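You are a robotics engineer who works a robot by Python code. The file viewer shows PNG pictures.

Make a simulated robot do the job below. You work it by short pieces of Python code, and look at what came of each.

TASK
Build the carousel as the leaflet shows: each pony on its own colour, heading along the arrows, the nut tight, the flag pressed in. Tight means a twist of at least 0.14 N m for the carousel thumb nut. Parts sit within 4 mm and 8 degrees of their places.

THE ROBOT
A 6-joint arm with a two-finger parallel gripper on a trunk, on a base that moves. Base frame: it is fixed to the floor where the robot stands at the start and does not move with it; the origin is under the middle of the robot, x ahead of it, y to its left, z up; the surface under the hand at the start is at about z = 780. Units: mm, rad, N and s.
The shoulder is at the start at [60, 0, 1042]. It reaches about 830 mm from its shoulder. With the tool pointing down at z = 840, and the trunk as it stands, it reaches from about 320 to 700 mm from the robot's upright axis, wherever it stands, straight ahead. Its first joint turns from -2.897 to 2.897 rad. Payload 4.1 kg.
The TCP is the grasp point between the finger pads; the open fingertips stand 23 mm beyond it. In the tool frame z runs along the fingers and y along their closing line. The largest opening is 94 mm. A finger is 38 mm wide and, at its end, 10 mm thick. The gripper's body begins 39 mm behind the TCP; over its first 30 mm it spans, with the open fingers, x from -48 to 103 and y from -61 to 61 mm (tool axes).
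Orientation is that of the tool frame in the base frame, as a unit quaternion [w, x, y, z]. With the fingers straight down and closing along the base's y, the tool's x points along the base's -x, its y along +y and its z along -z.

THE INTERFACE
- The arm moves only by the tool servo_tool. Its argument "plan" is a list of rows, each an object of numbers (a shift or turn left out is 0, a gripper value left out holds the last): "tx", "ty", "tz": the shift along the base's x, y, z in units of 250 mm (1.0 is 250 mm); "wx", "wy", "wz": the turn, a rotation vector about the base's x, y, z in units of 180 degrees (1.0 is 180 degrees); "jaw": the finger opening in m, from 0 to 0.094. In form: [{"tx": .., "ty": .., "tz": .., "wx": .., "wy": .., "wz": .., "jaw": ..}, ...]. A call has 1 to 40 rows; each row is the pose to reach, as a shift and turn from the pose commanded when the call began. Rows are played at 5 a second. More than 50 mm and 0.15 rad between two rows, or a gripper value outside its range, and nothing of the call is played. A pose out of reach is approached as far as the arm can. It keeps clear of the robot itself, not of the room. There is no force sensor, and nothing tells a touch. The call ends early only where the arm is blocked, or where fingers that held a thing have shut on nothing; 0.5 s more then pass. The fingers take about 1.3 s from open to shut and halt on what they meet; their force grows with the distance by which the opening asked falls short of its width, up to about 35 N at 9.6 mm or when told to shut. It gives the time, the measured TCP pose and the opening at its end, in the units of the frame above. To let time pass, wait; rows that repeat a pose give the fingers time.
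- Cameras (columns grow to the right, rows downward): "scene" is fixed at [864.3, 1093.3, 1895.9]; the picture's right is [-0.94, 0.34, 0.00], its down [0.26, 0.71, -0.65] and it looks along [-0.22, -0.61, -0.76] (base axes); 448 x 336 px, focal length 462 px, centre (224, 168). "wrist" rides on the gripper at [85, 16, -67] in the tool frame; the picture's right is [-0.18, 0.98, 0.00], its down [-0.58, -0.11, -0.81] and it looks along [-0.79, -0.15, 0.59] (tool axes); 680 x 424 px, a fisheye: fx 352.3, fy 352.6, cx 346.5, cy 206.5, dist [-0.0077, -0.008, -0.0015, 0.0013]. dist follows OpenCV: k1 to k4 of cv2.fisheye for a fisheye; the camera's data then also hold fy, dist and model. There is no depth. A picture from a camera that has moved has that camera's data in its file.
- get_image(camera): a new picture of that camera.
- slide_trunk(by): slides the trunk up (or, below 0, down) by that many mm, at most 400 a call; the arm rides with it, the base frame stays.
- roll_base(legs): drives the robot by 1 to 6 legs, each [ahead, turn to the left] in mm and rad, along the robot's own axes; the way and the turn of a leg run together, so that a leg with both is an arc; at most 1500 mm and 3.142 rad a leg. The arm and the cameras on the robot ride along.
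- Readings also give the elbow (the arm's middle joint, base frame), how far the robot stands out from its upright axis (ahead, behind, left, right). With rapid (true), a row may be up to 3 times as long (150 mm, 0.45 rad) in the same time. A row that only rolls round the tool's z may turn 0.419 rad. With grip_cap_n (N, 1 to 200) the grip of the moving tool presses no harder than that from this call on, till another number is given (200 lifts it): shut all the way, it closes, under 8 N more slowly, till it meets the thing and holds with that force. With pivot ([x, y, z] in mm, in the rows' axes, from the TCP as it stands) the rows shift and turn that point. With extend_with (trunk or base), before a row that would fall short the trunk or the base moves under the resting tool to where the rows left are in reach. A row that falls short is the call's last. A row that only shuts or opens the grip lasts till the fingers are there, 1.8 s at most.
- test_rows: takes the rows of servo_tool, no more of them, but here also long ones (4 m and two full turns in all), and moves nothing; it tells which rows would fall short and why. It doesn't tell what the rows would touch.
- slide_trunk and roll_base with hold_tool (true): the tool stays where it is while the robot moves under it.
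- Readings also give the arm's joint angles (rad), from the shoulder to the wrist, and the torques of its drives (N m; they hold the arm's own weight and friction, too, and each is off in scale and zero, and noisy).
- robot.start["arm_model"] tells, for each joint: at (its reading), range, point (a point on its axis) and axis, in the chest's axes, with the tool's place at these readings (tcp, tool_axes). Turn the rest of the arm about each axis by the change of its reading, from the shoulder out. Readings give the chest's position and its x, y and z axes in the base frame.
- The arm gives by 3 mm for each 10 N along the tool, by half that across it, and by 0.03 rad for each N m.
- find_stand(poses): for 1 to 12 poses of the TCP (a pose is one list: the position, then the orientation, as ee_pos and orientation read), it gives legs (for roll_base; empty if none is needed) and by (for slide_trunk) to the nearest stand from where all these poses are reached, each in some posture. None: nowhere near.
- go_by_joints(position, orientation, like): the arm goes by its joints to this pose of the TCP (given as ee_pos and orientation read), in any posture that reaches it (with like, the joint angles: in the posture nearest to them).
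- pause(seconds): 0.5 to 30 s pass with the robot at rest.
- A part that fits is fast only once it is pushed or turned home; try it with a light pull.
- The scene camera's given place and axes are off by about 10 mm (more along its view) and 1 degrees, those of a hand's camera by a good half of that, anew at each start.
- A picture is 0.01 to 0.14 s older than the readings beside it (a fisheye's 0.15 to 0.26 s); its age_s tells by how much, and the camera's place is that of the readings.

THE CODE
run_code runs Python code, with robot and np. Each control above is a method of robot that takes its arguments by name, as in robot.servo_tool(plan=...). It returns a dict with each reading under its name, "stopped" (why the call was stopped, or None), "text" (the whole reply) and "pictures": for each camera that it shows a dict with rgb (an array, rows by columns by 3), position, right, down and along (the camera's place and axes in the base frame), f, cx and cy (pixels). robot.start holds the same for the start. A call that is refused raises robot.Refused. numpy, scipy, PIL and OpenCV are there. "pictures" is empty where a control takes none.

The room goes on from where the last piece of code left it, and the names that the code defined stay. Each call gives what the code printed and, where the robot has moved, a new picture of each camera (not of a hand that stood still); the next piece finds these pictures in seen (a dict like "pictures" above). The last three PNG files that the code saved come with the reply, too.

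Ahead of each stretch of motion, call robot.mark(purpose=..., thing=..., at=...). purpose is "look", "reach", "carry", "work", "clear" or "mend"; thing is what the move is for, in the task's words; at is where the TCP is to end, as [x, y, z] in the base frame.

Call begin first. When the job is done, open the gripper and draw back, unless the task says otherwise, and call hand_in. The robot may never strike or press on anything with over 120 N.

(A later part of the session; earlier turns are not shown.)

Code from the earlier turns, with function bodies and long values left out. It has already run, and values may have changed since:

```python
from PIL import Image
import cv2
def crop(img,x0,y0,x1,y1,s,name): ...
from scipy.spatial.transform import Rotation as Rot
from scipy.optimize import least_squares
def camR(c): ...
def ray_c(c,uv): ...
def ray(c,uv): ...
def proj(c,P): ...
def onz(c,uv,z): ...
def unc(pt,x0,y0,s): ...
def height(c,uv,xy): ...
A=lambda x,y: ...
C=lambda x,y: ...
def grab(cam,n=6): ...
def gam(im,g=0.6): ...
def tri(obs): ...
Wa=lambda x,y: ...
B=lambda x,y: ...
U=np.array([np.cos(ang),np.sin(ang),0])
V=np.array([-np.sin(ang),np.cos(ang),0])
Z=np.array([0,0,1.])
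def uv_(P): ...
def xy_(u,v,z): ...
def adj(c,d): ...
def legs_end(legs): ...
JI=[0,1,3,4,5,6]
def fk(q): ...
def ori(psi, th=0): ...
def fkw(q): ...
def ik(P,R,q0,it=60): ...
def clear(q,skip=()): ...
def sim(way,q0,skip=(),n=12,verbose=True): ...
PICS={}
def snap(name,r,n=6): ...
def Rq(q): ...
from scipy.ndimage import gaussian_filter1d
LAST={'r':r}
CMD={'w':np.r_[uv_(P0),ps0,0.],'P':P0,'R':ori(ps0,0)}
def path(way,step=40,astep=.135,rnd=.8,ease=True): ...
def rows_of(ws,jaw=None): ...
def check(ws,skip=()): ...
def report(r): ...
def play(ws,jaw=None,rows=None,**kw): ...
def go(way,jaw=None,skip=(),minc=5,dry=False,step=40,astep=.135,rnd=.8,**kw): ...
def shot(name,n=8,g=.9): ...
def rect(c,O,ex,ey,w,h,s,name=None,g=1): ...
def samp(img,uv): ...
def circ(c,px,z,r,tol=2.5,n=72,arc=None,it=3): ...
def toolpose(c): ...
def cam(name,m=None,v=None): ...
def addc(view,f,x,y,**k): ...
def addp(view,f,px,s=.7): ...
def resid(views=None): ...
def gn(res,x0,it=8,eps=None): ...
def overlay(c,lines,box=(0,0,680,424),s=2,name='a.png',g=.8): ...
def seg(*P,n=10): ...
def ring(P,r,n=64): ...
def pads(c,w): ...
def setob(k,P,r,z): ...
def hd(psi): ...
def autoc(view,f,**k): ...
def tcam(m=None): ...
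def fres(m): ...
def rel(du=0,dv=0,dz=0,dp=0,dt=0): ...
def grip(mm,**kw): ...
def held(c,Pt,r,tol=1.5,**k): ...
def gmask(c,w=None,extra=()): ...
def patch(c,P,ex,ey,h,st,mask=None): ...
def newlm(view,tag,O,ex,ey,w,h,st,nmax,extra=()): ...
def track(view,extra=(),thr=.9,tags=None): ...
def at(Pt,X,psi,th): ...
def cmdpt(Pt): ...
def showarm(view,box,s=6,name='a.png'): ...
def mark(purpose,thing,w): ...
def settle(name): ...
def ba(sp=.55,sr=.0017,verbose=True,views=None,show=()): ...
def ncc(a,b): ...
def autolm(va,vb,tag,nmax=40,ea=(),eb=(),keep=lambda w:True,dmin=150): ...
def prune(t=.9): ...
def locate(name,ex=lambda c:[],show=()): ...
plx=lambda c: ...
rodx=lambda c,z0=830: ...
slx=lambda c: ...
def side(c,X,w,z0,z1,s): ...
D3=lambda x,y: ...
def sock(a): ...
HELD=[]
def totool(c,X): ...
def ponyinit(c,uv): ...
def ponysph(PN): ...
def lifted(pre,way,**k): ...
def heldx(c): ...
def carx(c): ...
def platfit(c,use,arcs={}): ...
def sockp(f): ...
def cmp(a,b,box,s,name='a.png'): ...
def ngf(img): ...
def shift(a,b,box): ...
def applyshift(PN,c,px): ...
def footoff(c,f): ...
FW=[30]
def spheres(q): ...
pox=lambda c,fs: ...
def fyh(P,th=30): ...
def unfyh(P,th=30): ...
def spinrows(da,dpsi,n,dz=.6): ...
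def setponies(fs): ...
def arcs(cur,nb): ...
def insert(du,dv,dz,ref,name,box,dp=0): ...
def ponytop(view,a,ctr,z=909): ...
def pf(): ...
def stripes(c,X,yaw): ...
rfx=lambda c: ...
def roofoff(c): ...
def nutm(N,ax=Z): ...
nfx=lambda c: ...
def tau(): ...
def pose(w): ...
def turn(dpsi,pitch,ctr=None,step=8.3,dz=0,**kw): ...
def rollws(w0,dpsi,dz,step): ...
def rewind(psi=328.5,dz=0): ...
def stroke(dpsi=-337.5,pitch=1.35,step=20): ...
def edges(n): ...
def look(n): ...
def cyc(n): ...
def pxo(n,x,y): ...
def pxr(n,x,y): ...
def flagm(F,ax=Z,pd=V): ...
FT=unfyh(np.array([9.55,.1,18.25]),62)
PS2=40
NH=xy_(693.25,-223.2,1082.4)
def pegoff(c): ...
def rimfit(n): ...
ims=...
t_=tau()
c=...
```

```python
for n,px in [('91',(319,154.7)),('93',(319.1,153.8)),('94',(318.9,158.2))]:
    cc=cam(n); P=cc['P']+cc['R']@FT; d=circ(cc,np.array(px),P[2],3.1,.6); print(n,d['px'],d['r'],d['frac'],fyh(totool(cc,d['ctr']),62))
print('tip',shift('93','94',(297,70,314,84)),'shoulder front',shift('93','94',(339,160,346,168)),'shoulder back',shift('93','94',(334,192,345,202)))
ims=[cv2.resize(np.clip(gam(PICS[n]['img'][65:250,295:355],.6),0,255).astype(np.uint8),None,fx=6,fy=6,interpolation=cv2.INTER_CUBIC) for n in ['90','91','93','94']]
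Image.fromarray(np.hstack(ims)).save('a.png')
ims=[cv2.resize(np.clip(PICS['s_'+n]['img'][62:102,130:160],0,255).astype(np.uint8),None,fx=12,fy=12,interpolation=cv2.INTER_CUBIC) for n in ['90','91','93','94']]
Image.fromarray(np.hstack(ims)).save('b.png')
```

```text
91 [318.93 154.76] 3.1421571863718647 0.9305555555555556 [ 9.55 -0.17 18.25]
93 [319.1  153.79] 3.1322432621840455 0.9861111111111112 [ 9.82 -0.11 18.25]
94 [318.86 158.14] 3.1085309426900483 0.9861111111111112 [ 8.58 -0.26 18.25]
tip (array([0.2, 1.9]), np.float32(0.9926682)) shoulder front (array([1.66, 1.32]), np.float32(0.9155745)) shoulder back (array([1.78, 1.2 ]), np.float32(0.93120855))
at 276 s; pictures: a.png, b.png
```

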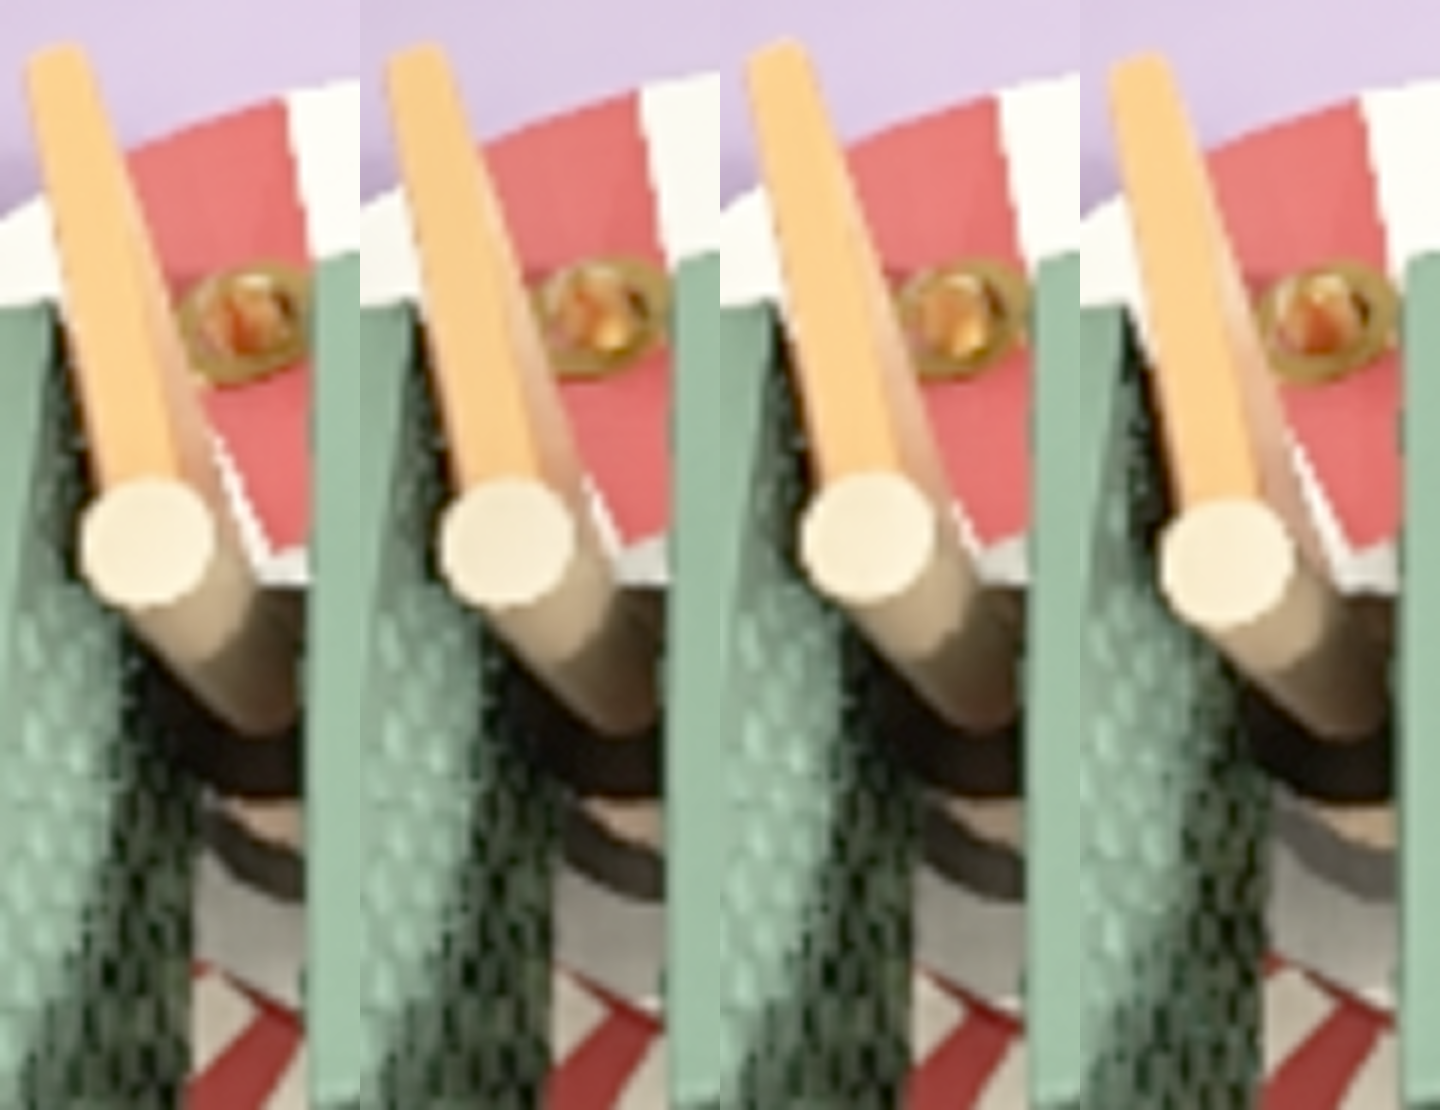

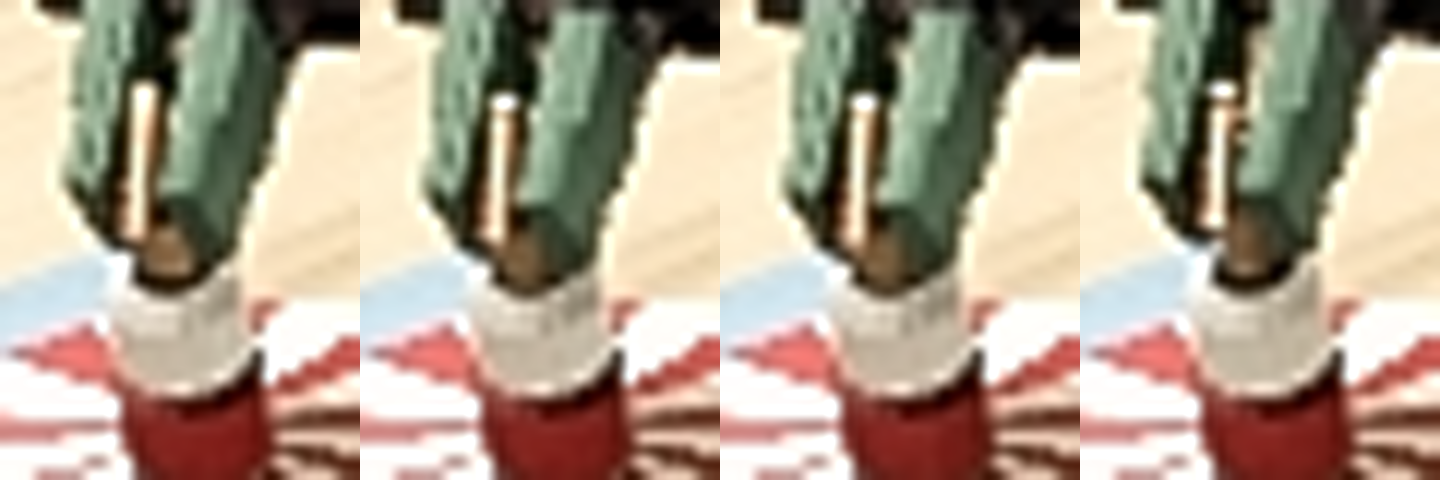

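```python
mark('mend','flag',CMD['w'])
grip(22,grip_cap_n=200)
c=settle('95'); H_,_=rimfit('95'); print(H_)
def flagtop(n,px=None):
    cc=cam(n); H_,_=rimfit(n); Hw=cc['P']+cc['R']@unfyh(H_,62); P=Hw+47.55*Z; p=proj(cc,P)[0]
    d=circ(cc,p if px is None else np.array(px),P[2],3.1,1.); d=circ(cc,d['px'],P[2],3.1,.6)
    print(n,'hole',H_,'seated top px',p,'seen',d['px'],'r %.3f'%d['r'],'frac %.2f'%d['frac'],'offset',fyh(cc['R'].T@(d['ctr']-P),62))
for n in ['88','89','90','91','92','93','94','95']: flagtop(n)
ims=[cv2.resize(np.clip(PICS['s_'+n]['img'][62:102,130:160],0,255).astype(np.uint8),None,fx=12,fy=12,interpolation=cv2.INTER_CUBIC) for n in ['90','93','94','95']]
Image.fromarray(np.hstack(ims)).save('b.png')
```

```text
t 276.7 stopped None cmd [ 688.62 -228.11 1115.2    40.     62.  ] err [-2.57  0.45 -1.1 ] deg [-0.11  0.08  0.07] width 21.8 chest z 975.9
   q [0.59, 0.646, 0.0, 1.052, 1.093, 1.279, 1.581] tau [0.24, -16.31, 0.05, -7.86, 1.0, 0.05, 0.04]
t 277.2 stopped None cmd [ 688.62 -228.11 1115.2    40.     62.  ] err [-2.57  0.45 -1.  ] deg [-0.11  0.08  0.07] width 21.8 chest z 975.9
   q [0.59, 0.646, 0.0, 1.051, 1.093, 1.279, 1.581] tau [0.23, -15.99, 0.17, -7.78, 1.08, 0.02, 0.0]
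cam in tool [ 84.88  16.51 -67.31] [-38.84 -46.8   92.3 ]
[ 10.48   0.89 -33.16]
88 hole [  9.36   0.03 -29.31] seated top px [320.23 154.93] seen [318.57 155.28] r 3.120 frac 1.00 offset [-0.04 -0.47  0.  ]
89 hole [  9.29   0.15 -29.38] seated top px [321.78 154.26] seen [319.09 154.74] r 3.145 frac 0.92 offset [-0.03 -0.77  0.01]
90 hole [  9.02   0.64 -31.45] seated top px [324.23 158.78] seen [324.9  160.97] r 3.428 frac 0.39 offset [-0.66  0.15 -0.  ]
91 hole [  9.13   0.   -29.31] seated top px [320.17 156.26] seen [318.93 154.76] r 3.143 frac 0.93 offset [ 0.48 -0.32  0.  ]
92 hole [  9.38  -0.13 -29.1 ] seated top px [320.73 152.74] seen [319.22 153.8 ] r 3.134 frac 0.97 offset [-0.25 -0.44  0.01]
93 hole [  9.36  -0.08 -29.12] seated top px [319.88 154.53] seen [319.1  153.78] r 3.125 frac 0.99 offset [ 0.25 -0.21  0.  ]
94 hole [  9.92  -0.18 -33.12] seated top px [322.12 157.77] seen [318.86 158.14] r 3.240 frac 0.99 offset [ 0.02 -0.96  0.  ]
95 hole [ 10.48   0.89 -33.16] seated top px [325.74 155.36] seen [323.95 153.5 ] r 3.153 frac 0.90 offset [ 0.63 -0.49  0.  ]
at 277 s; pictures: scene, wrist, a.png, b.png
```

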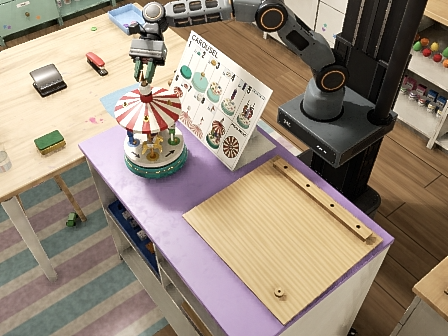

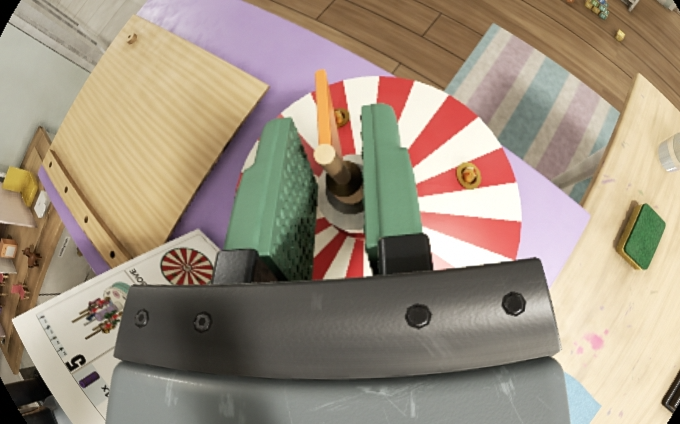

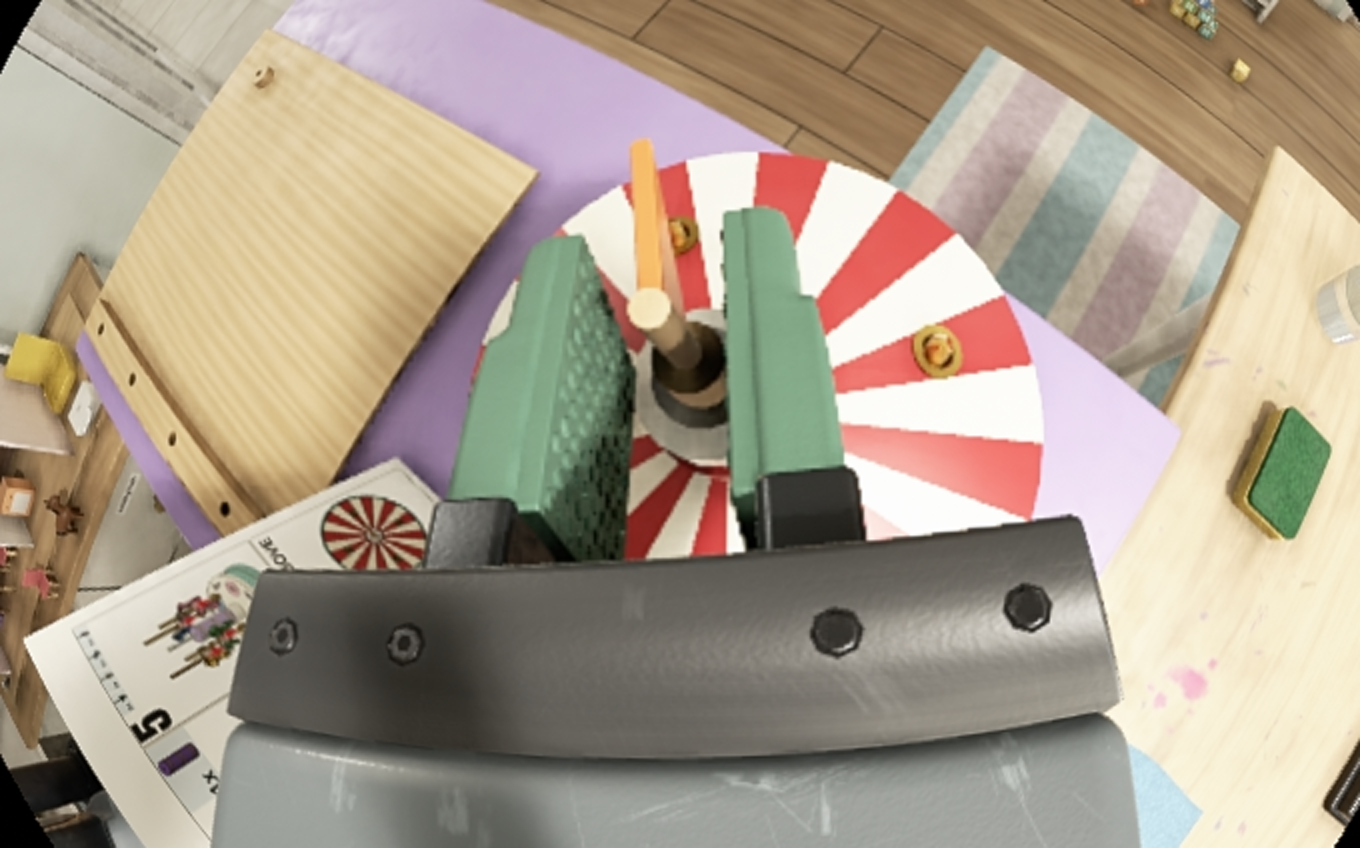

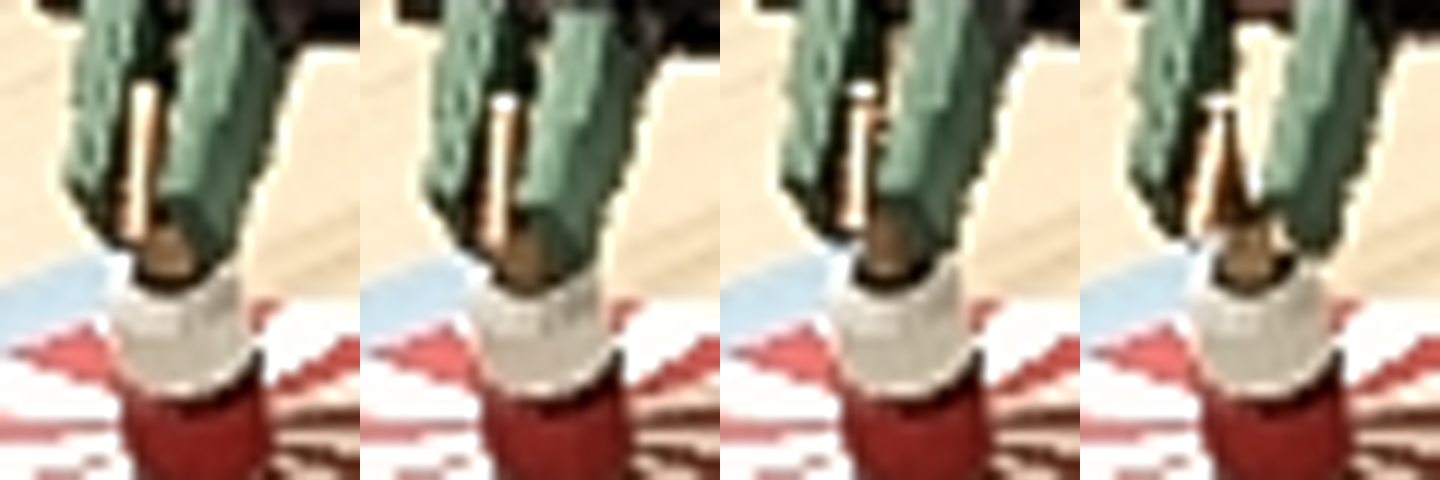

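```python
d_=0.6*hd(PS2)+0.75*hd(PS2-90)
play([rel(d_[0],d_[1],-2),rel(d_[0],d_[1],-3.6)])
grip(0)
assert 11.5<LAST['r']['width']<14
play([rel(dz=d) for d in (2,7,15,24,30,32,32,29,22,16,13)])
c=settle('96'); print(rimfit('96')); d=held(c,FT,3.1,1.5); print(fyh(totool(c,d['ctr']),62))
```

```text
t 277.9 stopped None cmd [ 689.57 -228.3  1111.6    40.     62.  ] err [-3.22  0.85 -0.8 ] deg [-0.12  0.14  0.02] width 21.8 chest z 975.9
   q [0.588, 0.651, 0.0, 1.052, 1.094, 1.276, 1.578] tau [0.48, -16.82, 0.16, -7.31, 1.09, -0.04, -0.04]
t 278.7 stopped None cmd [ 689.57 -228.3  1111.6    40.     62.  ] err [-3.35  0.79 -0.7 ] deg [-0.07  0.09  0.21] width 12.2 chest z 975.9
   q [0.588, 0.651, 0.0, 1.052, 1.094, 1.276, 1.576] tau [-0.13, -16.29, -0.02, -7.28, 1.05, 0.01, 0.02]
t 281.3 stopped None cmd [ 689.57 -228.3  1124.6    40.     62.  ] err [-3.42  0.6  -0.2 ] deg [-0.12  0.14  0.02] width 12.2 chest z 975.9
   q [0.588, 0.649, 0.0, 1.018, 1.086, 1.292, 1.613] tau [-0.27, -16.07, 0.44, -8.05, 0.98, 0.0, 0.05]
t 281.8 stopped None cmd [ 689.57 -228.3  1124.6    40.     62.  ] err [-3.58  0.45 -0.  ] deg [-0.07  0.09  0.21] width 12.2 chest z 975.9
   q [0.588, 0.649, 0.0, 1.016, 1.086, 1.293, 1.613] tau [0.03, -16.53, 0.39, -7.59, 1.01, -0.05, 0.03]
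cam in tool [ 84.45  15.97 -66.45] [-39.04 -46.86  92.49]
(array([  8.5 ,   0.42, -43.02]), np.int64(73))
held [20.54 -0.54 -0.24] r 3.16 frac 0.96 [317.66 155.35]
[ 9.43 -0.54 18.25]
at 282 s; pictures: scene, wrist, a.png
```

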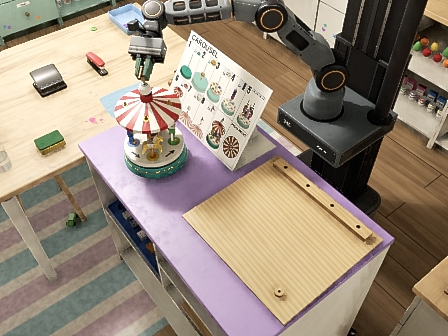

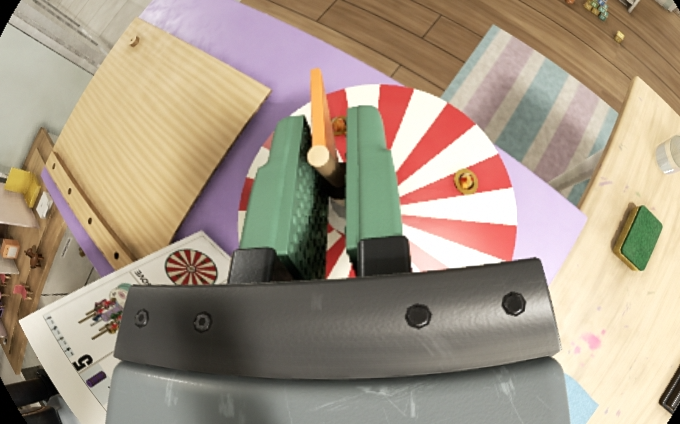

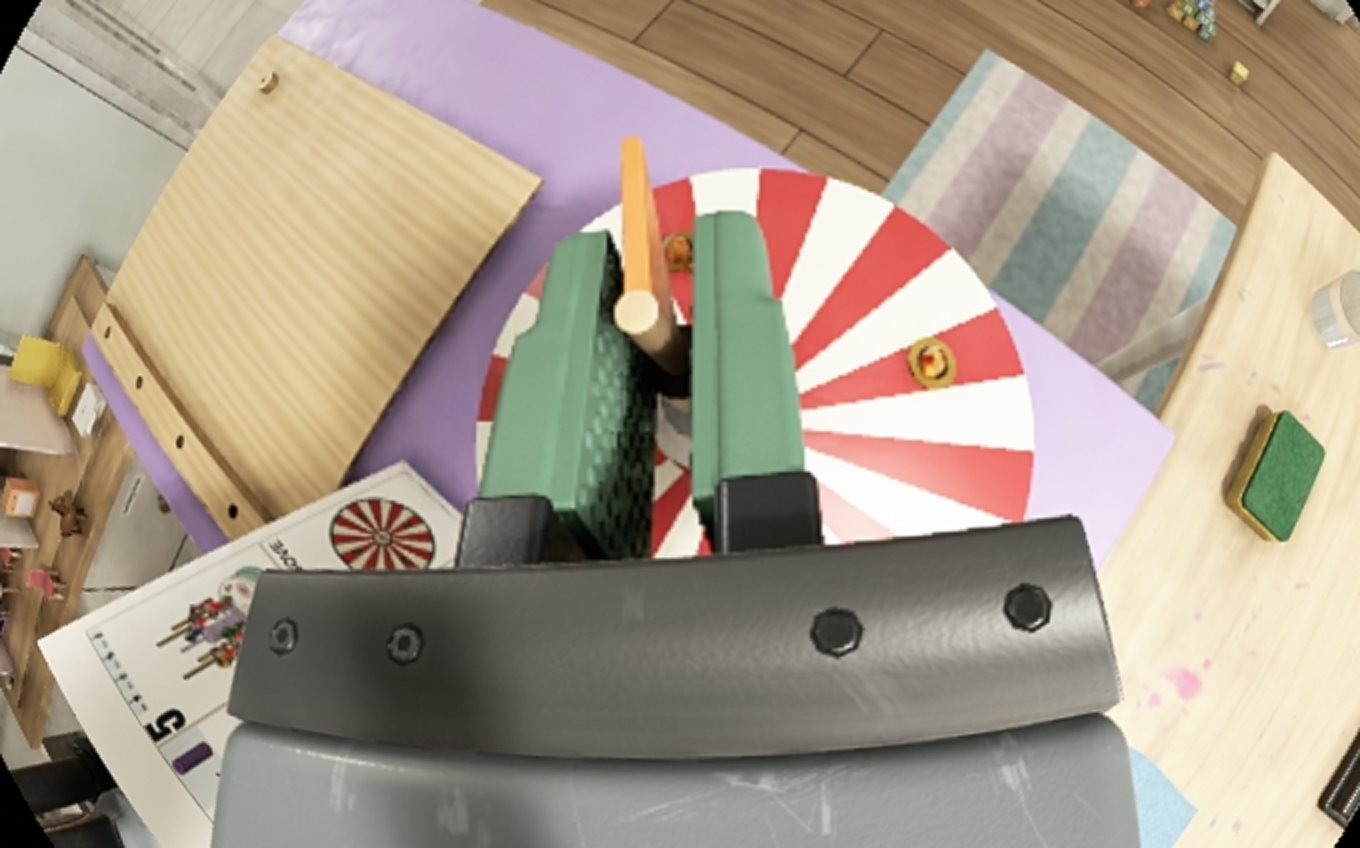

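```python
from scipy.ndimage import map_coordinates
def flagpose(n,px):
    cc=cam(n); t=tcam(); t=dict(t); t['img']=cc['img']
    W=lambda f,y,h: unfyh(np.array([f,y,h]),62)
    def onh(p,h):
        d=fyh(ray(t,np.array(p,float))[0],62); o=fyh(t['position'],62); return o+d*(h-o[2])/d[2]
    P=cc['P']+cc['R']@FT; d=circ(cc,np.array(px),P[2],3.1,.6); top=onh(d['px'],18.25)
    # pennant tip: rectify on the plane h=6
    fs=np.arange(34,52,.05); ys=np.arange(-14,6,.05); FF,YY=np.meshgrid(fs,ys,indexing='ij')
    pts=np.stack([FF*np.cos(np.radians(62))+6*np.sin(np.radians(62)),YY,FF*np.sin(np.radians(62))-6*np.cos(np.radians(62))],-1)
    uv=proj(t,pts.reshape(-1,3)).reshape(len(fs),len(ys),2); im=samp(cc['img'],uv); s=im[...,0]-im[...,2]
    lo,hi=np.median(s[-40:]),np.percentile(s[120:170],92); a=np.clip((s-lo)/(hi-lo),0,1)
    i0=140; yc=(np.clip(a[i0:i0+30]-.3,0,1).sum(0)@ys)/np.clip(a[i0:i0+30]-.3,0,1).sum()
    ang=np.arctan2(yc-top[1],fs[i0+15]-top[0]); rr=np.arange(31,40,.02)
    pr=np.mean([map_coordinates(a,[(top[0]+rr*np.cos(ang)-o*np.sin(ang)-34)/.05,(top[1]+rr*np.sin(ang)+o*np.cos(ang)+14)/.05],order=1) for o in np.linspace(-.8,.8,9)],0)
    L=rr[np.argmax(pr<.5)]
    # barrel shoulder, front and back edges along y=-0.6
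    ff=np.arange(0,20,.02); pr=samp(cc['img'],proj(t,np.array([W(f,-.9,-13.3) for f in ff]))[None])[0].mean(1); g=gaussian_filter1d(pr,8,order=1)
    fb=ff[:250][g[:250].argmin()]; ffr=ff[700:][g[700:].argmax()]
    print(n,'top',top,'r %.3f'%d['r'],'yaw %.1f len %.2f'%(np.degrees(ang),L),'barrel f %.2f dia %.2f'%((fb+ffr)/2,ffr-fb))
for n,px in [('85',(318.6,155.3)),('86',(318.6,155.3)),('87',(318.6,155.3)),('88',(318.6,155.3)),('89',(319,154.7)),('90',(319,154.7)),('91',(319,154.7)),('93',(319.1,153.8)),('94',(318.9,158.2)),('95',(324,153.5)),('96',(317.7,155.3))]: flagpose(n,px)
```

```text
85 top [ 9.41 -0.28 18.25] r 3.127 yaw -10.6 len 35.48 barrel f 9.23 dia 13.90
86 top [ 9.41 -0.28 18.25] r 3.126 yaw -10.6 len 35.48 barrel f 10.15 dia 15.78
87 top [ 9.4  -0.28 18.25] r 3.124 yaw -10.6 len 35.50 barrel f 10.15 dia 15.78
88 top [ 9.42 -0.29 18.25] r 3.123 yaw -10.6 len 35.48 barrel f 10.13 dia 15.70
89 top [ 9.55 -0.13 18.25] r 3.143 yaw -10.7 len 35.40 barrel f 10.45 dia 16.34
90 top [ 9.55 -0.15 18.25] r 3.139 yaw -10.8 len 35.40 barrel f 10.43 dia 16.30
91 top [ 9.55 -0.17 18.25] r 3.142 yaw -10.8 len 35.38 barrel f 10.16 dia 15.76
93 top [ 9.82 -0.11 18.25] r 3.132 yaw -10.9 len 35.26 barrel f 10.61 dia 16.06
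94 top [ 8.58 -0.25 18.25] r 3.109 yaw -10.3 len 35.64 barrel f 9.27 dia 14.10
95 top [ 9.71  1.26 18.25] r 3.024 yaw -3.7 len 34.78 barrel f 11.52 dia 16.32
96 top [ 9.43 -0.54 18.25] r 3.166 yaw -3.3 len 35.96 barrel f 10.17 dia 15.82
at 282 s; pictures: none, as the robot has not moved
```

```python
BP=unfyh(np.array([9.,0,-28.]),62)
def pose(w):
    R0=ori(w[3],w[4]); a=np.radians(.085)*np.clip(1109.6-w[2],0,13) if w[1]<-200 else 0
    R=Rot.from_rotvec(a*V).as_matrix()@R0
    return xy_(*w[:3])+(R0-R)@BP,R
def force(): t_=tau(); return np.array([(t_[1]+16.4)/.58,(t_[3]+7.55)/.40,-(t_[4]-1.02)/.18]).round(1)
d_=-0.2*hd(PS2)+0.1*hd(PS2-90)
mark('work','flag',(689.5,-228.5,1109.6))
play([rel(d_[0],d_[1],-d) for d in (2,5,8,10.5,12)]); print(force())
assert force().mean()<3
play([rel(dz=-d) for d in (1.5,3,5,7,9,10)]); print(force())
c=settle('97'); print(force(),rimfit('97')); flagpose('97',(317.7,155.3))
```

```text
t 282.9 stopped None cmd [ 689.48 -228.51 1112.6    40.     62.  ] err [-4.23 -0.25 -0.3 ] deg [-0.12  0.14  0.02] width 12.2 chest z 975.9
   q [0.59, 0.649, 0.0, 1.049, 1.094, 1.278, 1.581] tau [-0.06, -16.17, 0.16, -7.6, 1.05, 0.02, -0.01]
[ 0.4 -0.1 -0.2]
t 284.2 stopped None cmd [ 689.48 -228.51 1102.6    40.     62.  ] err [-4.15 -0.39  7.13] deg [-0.07 -0.64 -0.26] width 12.7 chest z 976.1
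   q [0.59, 0.654, 0.0, 1.056, 1.1, 1.272, 1.571] tau [0.58, -8.1, 0.02, -2.4, -1.47, 0.17, -0.03]
[14.3 12.9 13.8]
t 284.7 stopped None cmd [ 689.48 -228.51 1102.6    40.     62.  ] err [-4.15 -0.39  7.13] deg [-0.07 -0.64 -0.26] width 12.7 chest z 975.9
   q [0.59, 0.654, 0.0, 1.056, 1.101, 1.272, 1.571] tau [0.98, -8.46, 0.07, -2.14, -1.5, 0.14, 0.02]
cam in tool [ 84.66  17.01 -67.14] [-38.71 -46.85  92.18]
[13.7 13.5 14. ] (array([  9.24,   0.02, -28.28]), np.int64(70))
97 top [ 9.43 -0.53 18.25] r 3.164 yaw -3.6 len 35.96 barrel f 10.10 dia 15.68
at 285 s; pictures: scene, wrist, a.png
```

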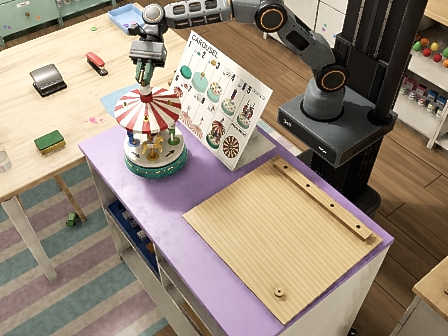

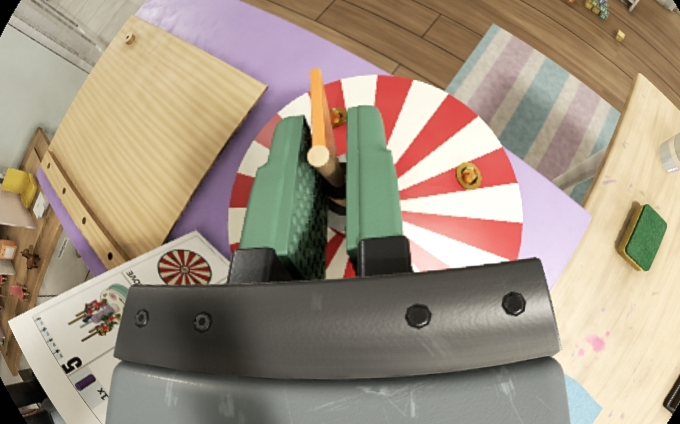

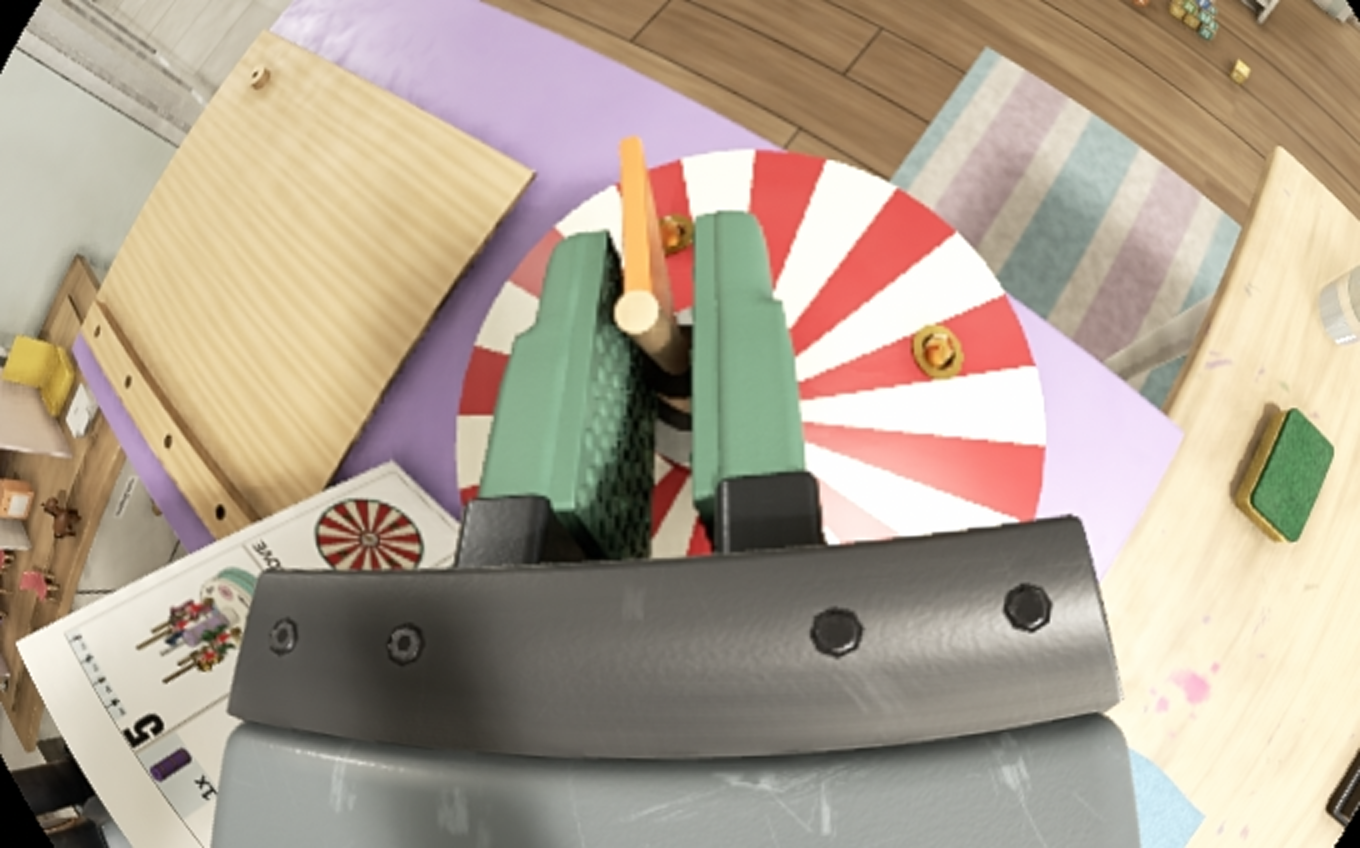

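```python
Fm=lambda: float(force()@[.3,.25,.45])
play([rel(dz=d) for d in (1,2.5,4,5.2,6,6)]); print(force())
while Fm()>-1.0 and CMD['w'][2]<1111.2:
    dz=float(np.clip((Fm()+1.3)/2.0*.7,.4,1.2))
    play([rel(dz=dz),rel(dz=dz)]); print(force())
c=settle('98'); print(force(),rimfit('98')); flagpose('98',(317.7,155.3))
```

```text
t 286.0 stopped None cmd [ 689.48 -228.51 1108.6    40.     62.  ] err [-3.81 -0.42  1.19] deg [-0.06  0.07 -0.06] width 12.7 chest z 975.8
   q [0.59, 0.653, 0.0, 1.054, 1.098, 1.274, 1.574] tau [0.69, -13.74, 0.17, -6.1, 0.41, -0.27, 0.0]
[4.6 3.6 3.4]
t 286.5 stopped None cmd [ 689.48 -228.51 1109.8    40.     62.  ] err [-3.64 -0.36 -0.  ] deg [ 0.09  0.18 -0.1 ] width 12.7 chest z 975.8
   q [0.59, 0.654, 0.0, 1.051, 1.096, 1.276, 1.578] tau [0.54, -15.66, 0.41, -7.96, 1.04, -0.45, 0.0]
[ 1.3 -1.  -0.1]
t 287.0 stopped None cmd [ 689.48 -228.51 1110.29   40.     62.  ] err [-3.64 -0.36 -0.49] deg [ 0.09  0.18 -0.1 ] width 12.7 chest z 975.9
   q [0.59, 0.654, 0.0, 1.052, 1.096, 1.276, 1.578] tau [0.46, -16.0, 0.05, -7.7, 0.99, -0.5, -0.04]
[ 0.7 -0.4  0.2]
t 287.5 stopped None cmd [ 689.48 -228.51 1110.81   40.     62.  ] err [-3.54 -0.39 -0.91] deg [ 0.    0.32 -0.03] width 12.7 chest z 975.8
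   q [0.59, 0.654, 0.0, 1.051, 1.094, 1.278, 1.58] tau [0.59, -16.83, 0.31, -8.14, 1.38, -0.61, -0.04]
[-0.7 -1.5 -2. ]
t 288.0 stopped None cmd [ 689.48 -228.51 1110.81   40.     62.  ] err [-3.54 -0.39 -0.91] deg [ 0.    0.32 -0.03] width 12.7 chest z 975.9
   q [0.59, 0.654, 0.0, 1.051, 1.094, 1.278, 1.58] tau [0.86, -16.87, 0.08, -8.25, 1.37, -0.59, -0.01]
cam in tool [ 85.25  16.37 -67.12] [-38.75 -46.76  92.37]
[-0.8 -1.8 -1.9] (array([  9.11,  -0.21, -28.13]), np.int64(72))
98 top [ 9.47 -0.55 18.25] r 3.176 yaw -3.6 len 35.90 barrel f 10.43 dia 16.34
at 288 s; pictures: scene, wrist, a.png
```

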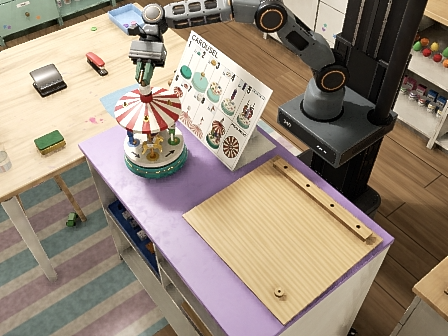

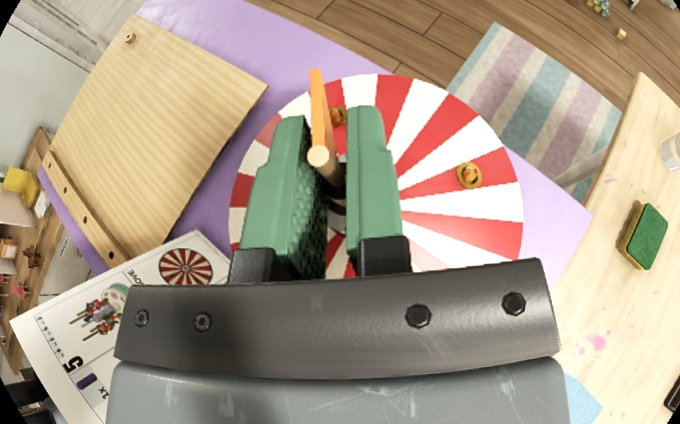

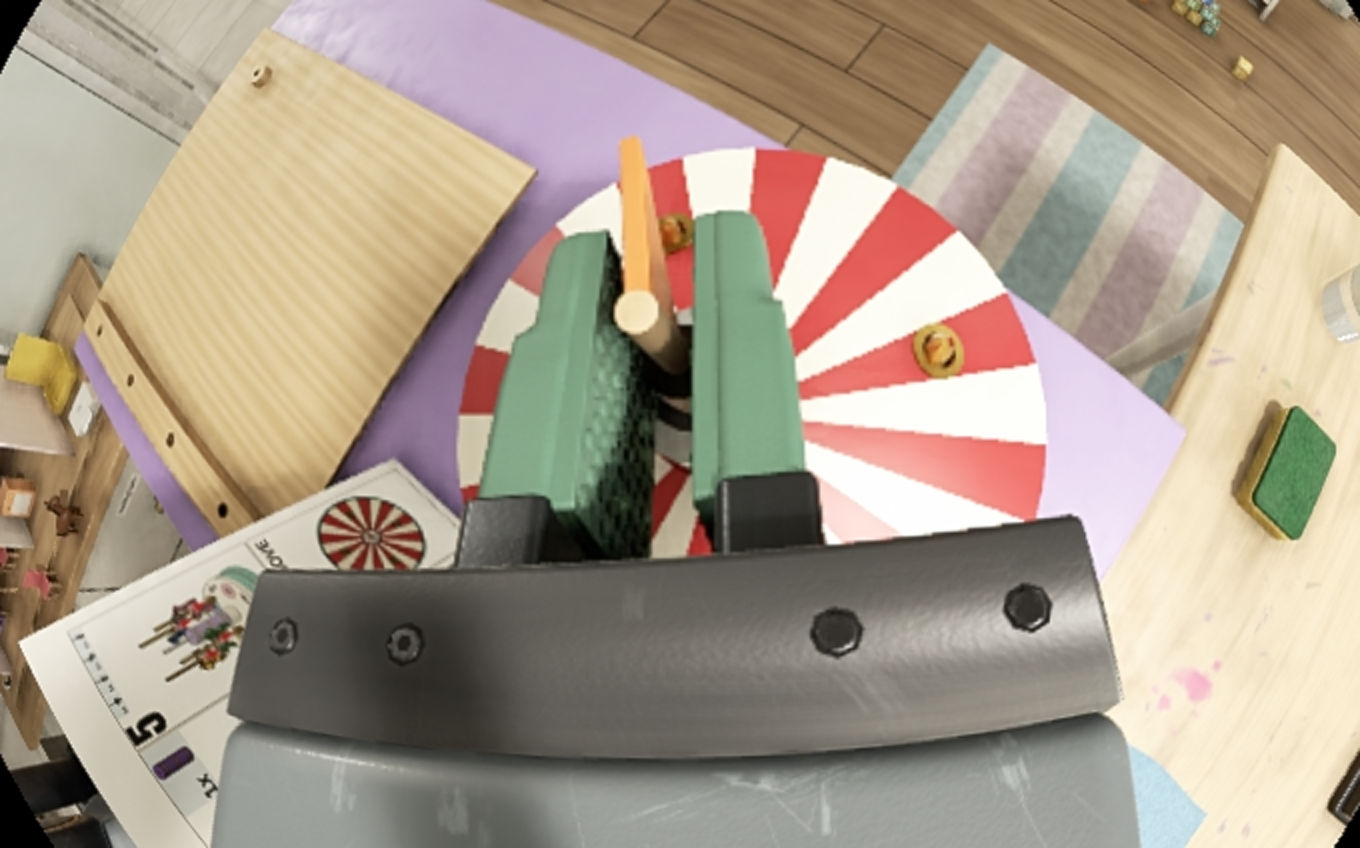

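```python
q=np.array(LAST['r']['joint angles']); P_,R_,pts,axs=fkw(q); Pc=P_+R_@BP
J=np.array([np.cross(axs[i],(Pc-pts[i])/1000) for i in JI]); base=np.array([0.05,-16.3,-7.6,1.02,0,0.01]); sd=np.array([.2,.25,.2,.05,.05,.04])
for nm,t_ in [('now',[.72,-16.85,-8.2,1.375,-.6,-.025]),('press',[.78,-8.28,-2.27,-1.485,.155,0]),('pull1',[-.67,-18.27,-8.75,1.5,.5,.17]),('after1',[-.68,-16.27,-7.35,1.09,.37,.01]),('ins2',[.12,-15.1,-6.42,.585,.215,.05])]:
    f_=np.linalg.lstsq(J/sd[:,None],-(np.array(t_)-base)/sd,rcond=None); print(nm,uv_(f_[0]),f_[1])
mark('clear','flag',rel(-30,-25,70))
grip(40); HELD[:]=[]; FW[0]=40
c=settle('99'); print(rimfit('99')); flagtop('98'); flagtop('99'); 
cc=cam('99'); H_,_=rimfit('99'); p=proj(cc,cc['P']+cc['R']@unfyh(H_,62)+47.55*Z)[0]; d=circ(cc,p,1130,3.1,1.); flagpose('99',d['px'])
ims=[cv2.resize(np.clip(PICS['s_'+n]['img'][62:102,130:160],0,255).astype(np.uint8),None,fx=12,fy=12,interpolation=cv2.INTER_CUBIC) for n in ['95','97','98','99']]
Image.fromarray(np.hstack(ims)).save('b.png')
```

```text
now [-2.53  1.8  -1.5 ] [5.33]
press [ 2.19  0.8  14.02] [4.86]
pull1 [ 1.78 -1.85 -3.14] [9.45]
after1 [ 0.8  -1.68  0.1 ] [1.61]
ins2 [ 1.29 -0.38  2.35] [0.76]
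t 289.0 stopped None cmd [ 689.48 -228.51 1110.81   40.     62.  ] err [-0.87 -1.55  0.59] deg [ 0.06  0.33 -0.12] width 39.8 chest z 975.9
   q [0.59, 0.658, 0.0, 1.042, 1.093, 1.279, 1.585] tau [-0.13, -16.56, 0.21, -7.55, 1.05, 0.04, 0.0]
t 289.5 stopped None cmd [ 689.48 -228.51 1110.81   40.     62.  ] err [-0.94 -1.42  0.69] deg [ 0.    0.32 -0.03] width 39.8 chest z 975.9
   q [0.59, 0.658, 0.0, 1.042, 1.093, 1.279, 1.585] tau [0.04, -16.54, 0.27, -7.59, 1.06, -0.02, 0.01]
cam in tool [ 83.69  14.07 -68.1 ] [-38.83 -46.84  92.36]
(array([  8.84,  -1.41, -28.86]), np.int64(58))
98 hole [  9.11  -0.21 -28.13] seated top px [317.31 155.8 ] seen [317.62 155.2 ] r 3.135 frac 0.92 offset [0.16 0.1  0.  ]
99 hole [  8.84  -1.41 -28.86] seated top px [313.79 158.2 ] seen [313.86 157.45] r 3.083 frac 1.00 offset [0.21 0.03 0.  ]
99 top [ 8.97 -1.66 18.25] r 3.100 yaw -3.4 len 35.68 barrel f 9.84 dia 11.64
at 290 s; pictures: scene, wrist, a.png, b.png
```

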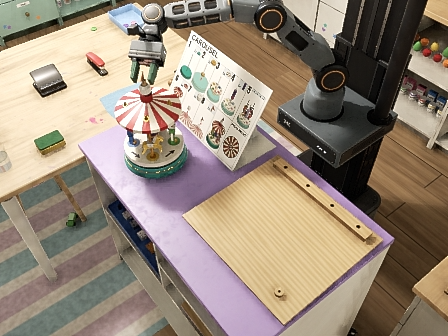

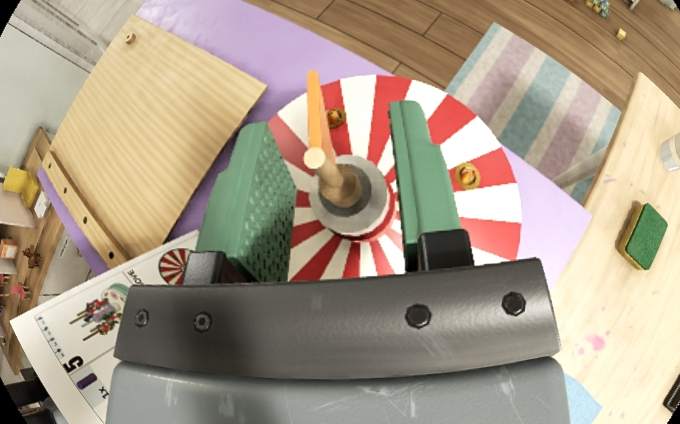

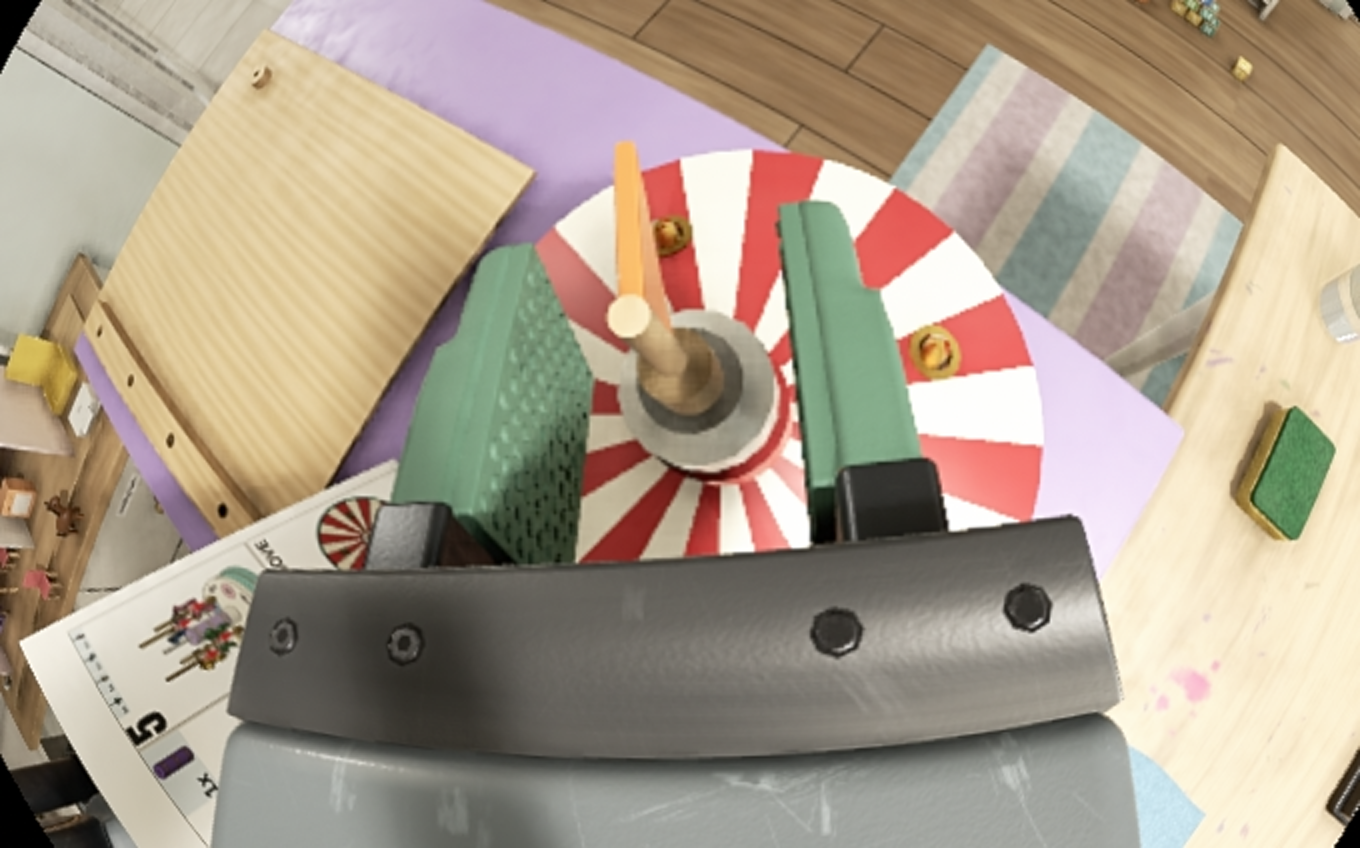

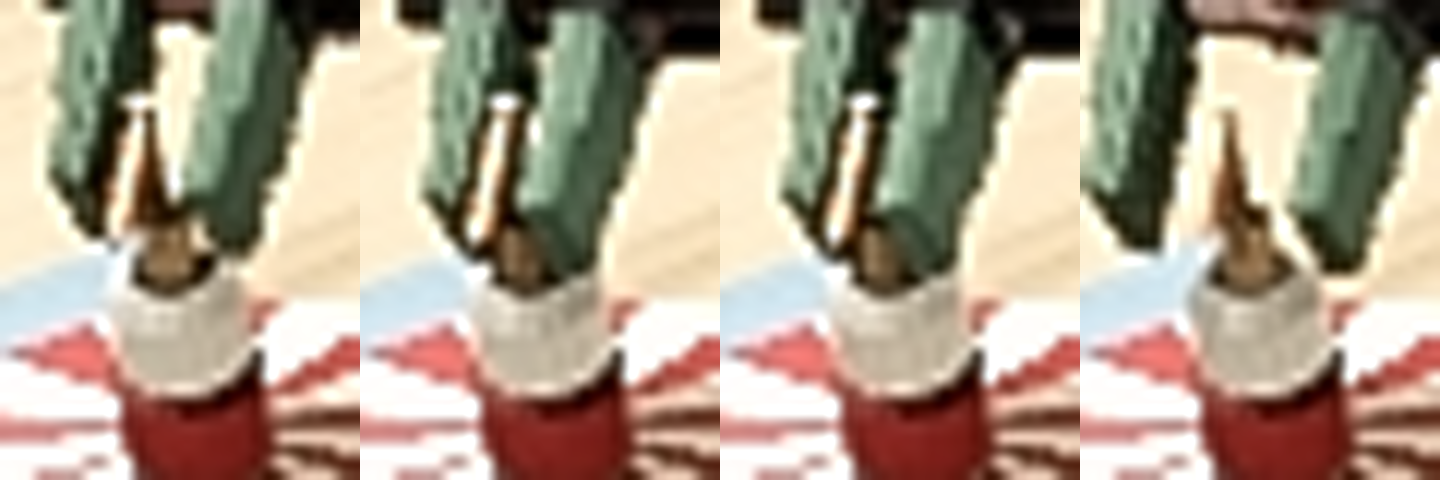

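```python
setob('flag',NH,3,1131); setob('barrel',NH,7,1099)
for i,(r_,z_) in enumerate([(10,1127),(22,1123),(34,1119)]): setob('pen%d'%i,xy_(*(uv_(NH)[:2]+r_*hd(43)),0),1.5,z_)
b=hd(PS2); way=[rel(-25*b[0],-25*b[1],35),rel(-105*b[0],-105*b[1],95)]
mark('clear','flag',way[-1])
go(way,minc=3,step=25)
c=settle('100')
ims=[cv2.resize(np.clip(PICS['s_'+n]['img'],0,255).astype(np.uint8),None,fx=2,fy=2,interpolation=cv2.INTER_CUBIC) for n in ['0','100']]
Image.fromarray(np.hstack(ims)).save('b.png')
crop(PICS['s_100']['img'],100,60,200,190,8,'c.png')
```

```text
8 rows; q [0.78 0.62 0.81 1.08 1.57 1.73] ikerr 0.0 lim 0.44 dq 0.05 [(10, 'nut', 'finger'), (11, 'barrel', 'finger'), (15, 'flag', 'finger'), (16, 'pen0', 'finger')]
t 291.5 stopped None cmd [ 609.04 -296.   1205.81   40.     62.  ] err [-1.1  -0.65  0.39] deg [ 0.06  0.33 -0.12] width 39.8 chest z 975.9
   q [0.778, 0.62, 0.0, 0.82, 1.072, 1.567, 1.724] tau [0.04, -15.31, 0.26, -7.02, 1.12, -0.09, -0.01]
t 292.0 stopped None cmd [ 609.04 -296.   1205.81   40.     62.  ] err [-1.   -0.37  0.19] deg [ 0.    0.32 -0.03] width 39.8 chest z 975.9
   q [0.778, 0.62, 0.0, 0.822, 1.072, 1.567, 1.724] tau [-0.01, -15.81, 0.55, -6.88, 1.02, -0.15, 0.01]
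cam in tool [ 83.08  15.46 -67.76] [-38.78 -46.81  92.3 ]
at 292 s; pictures: scene, wrist, a.png, b.png, c.png
```

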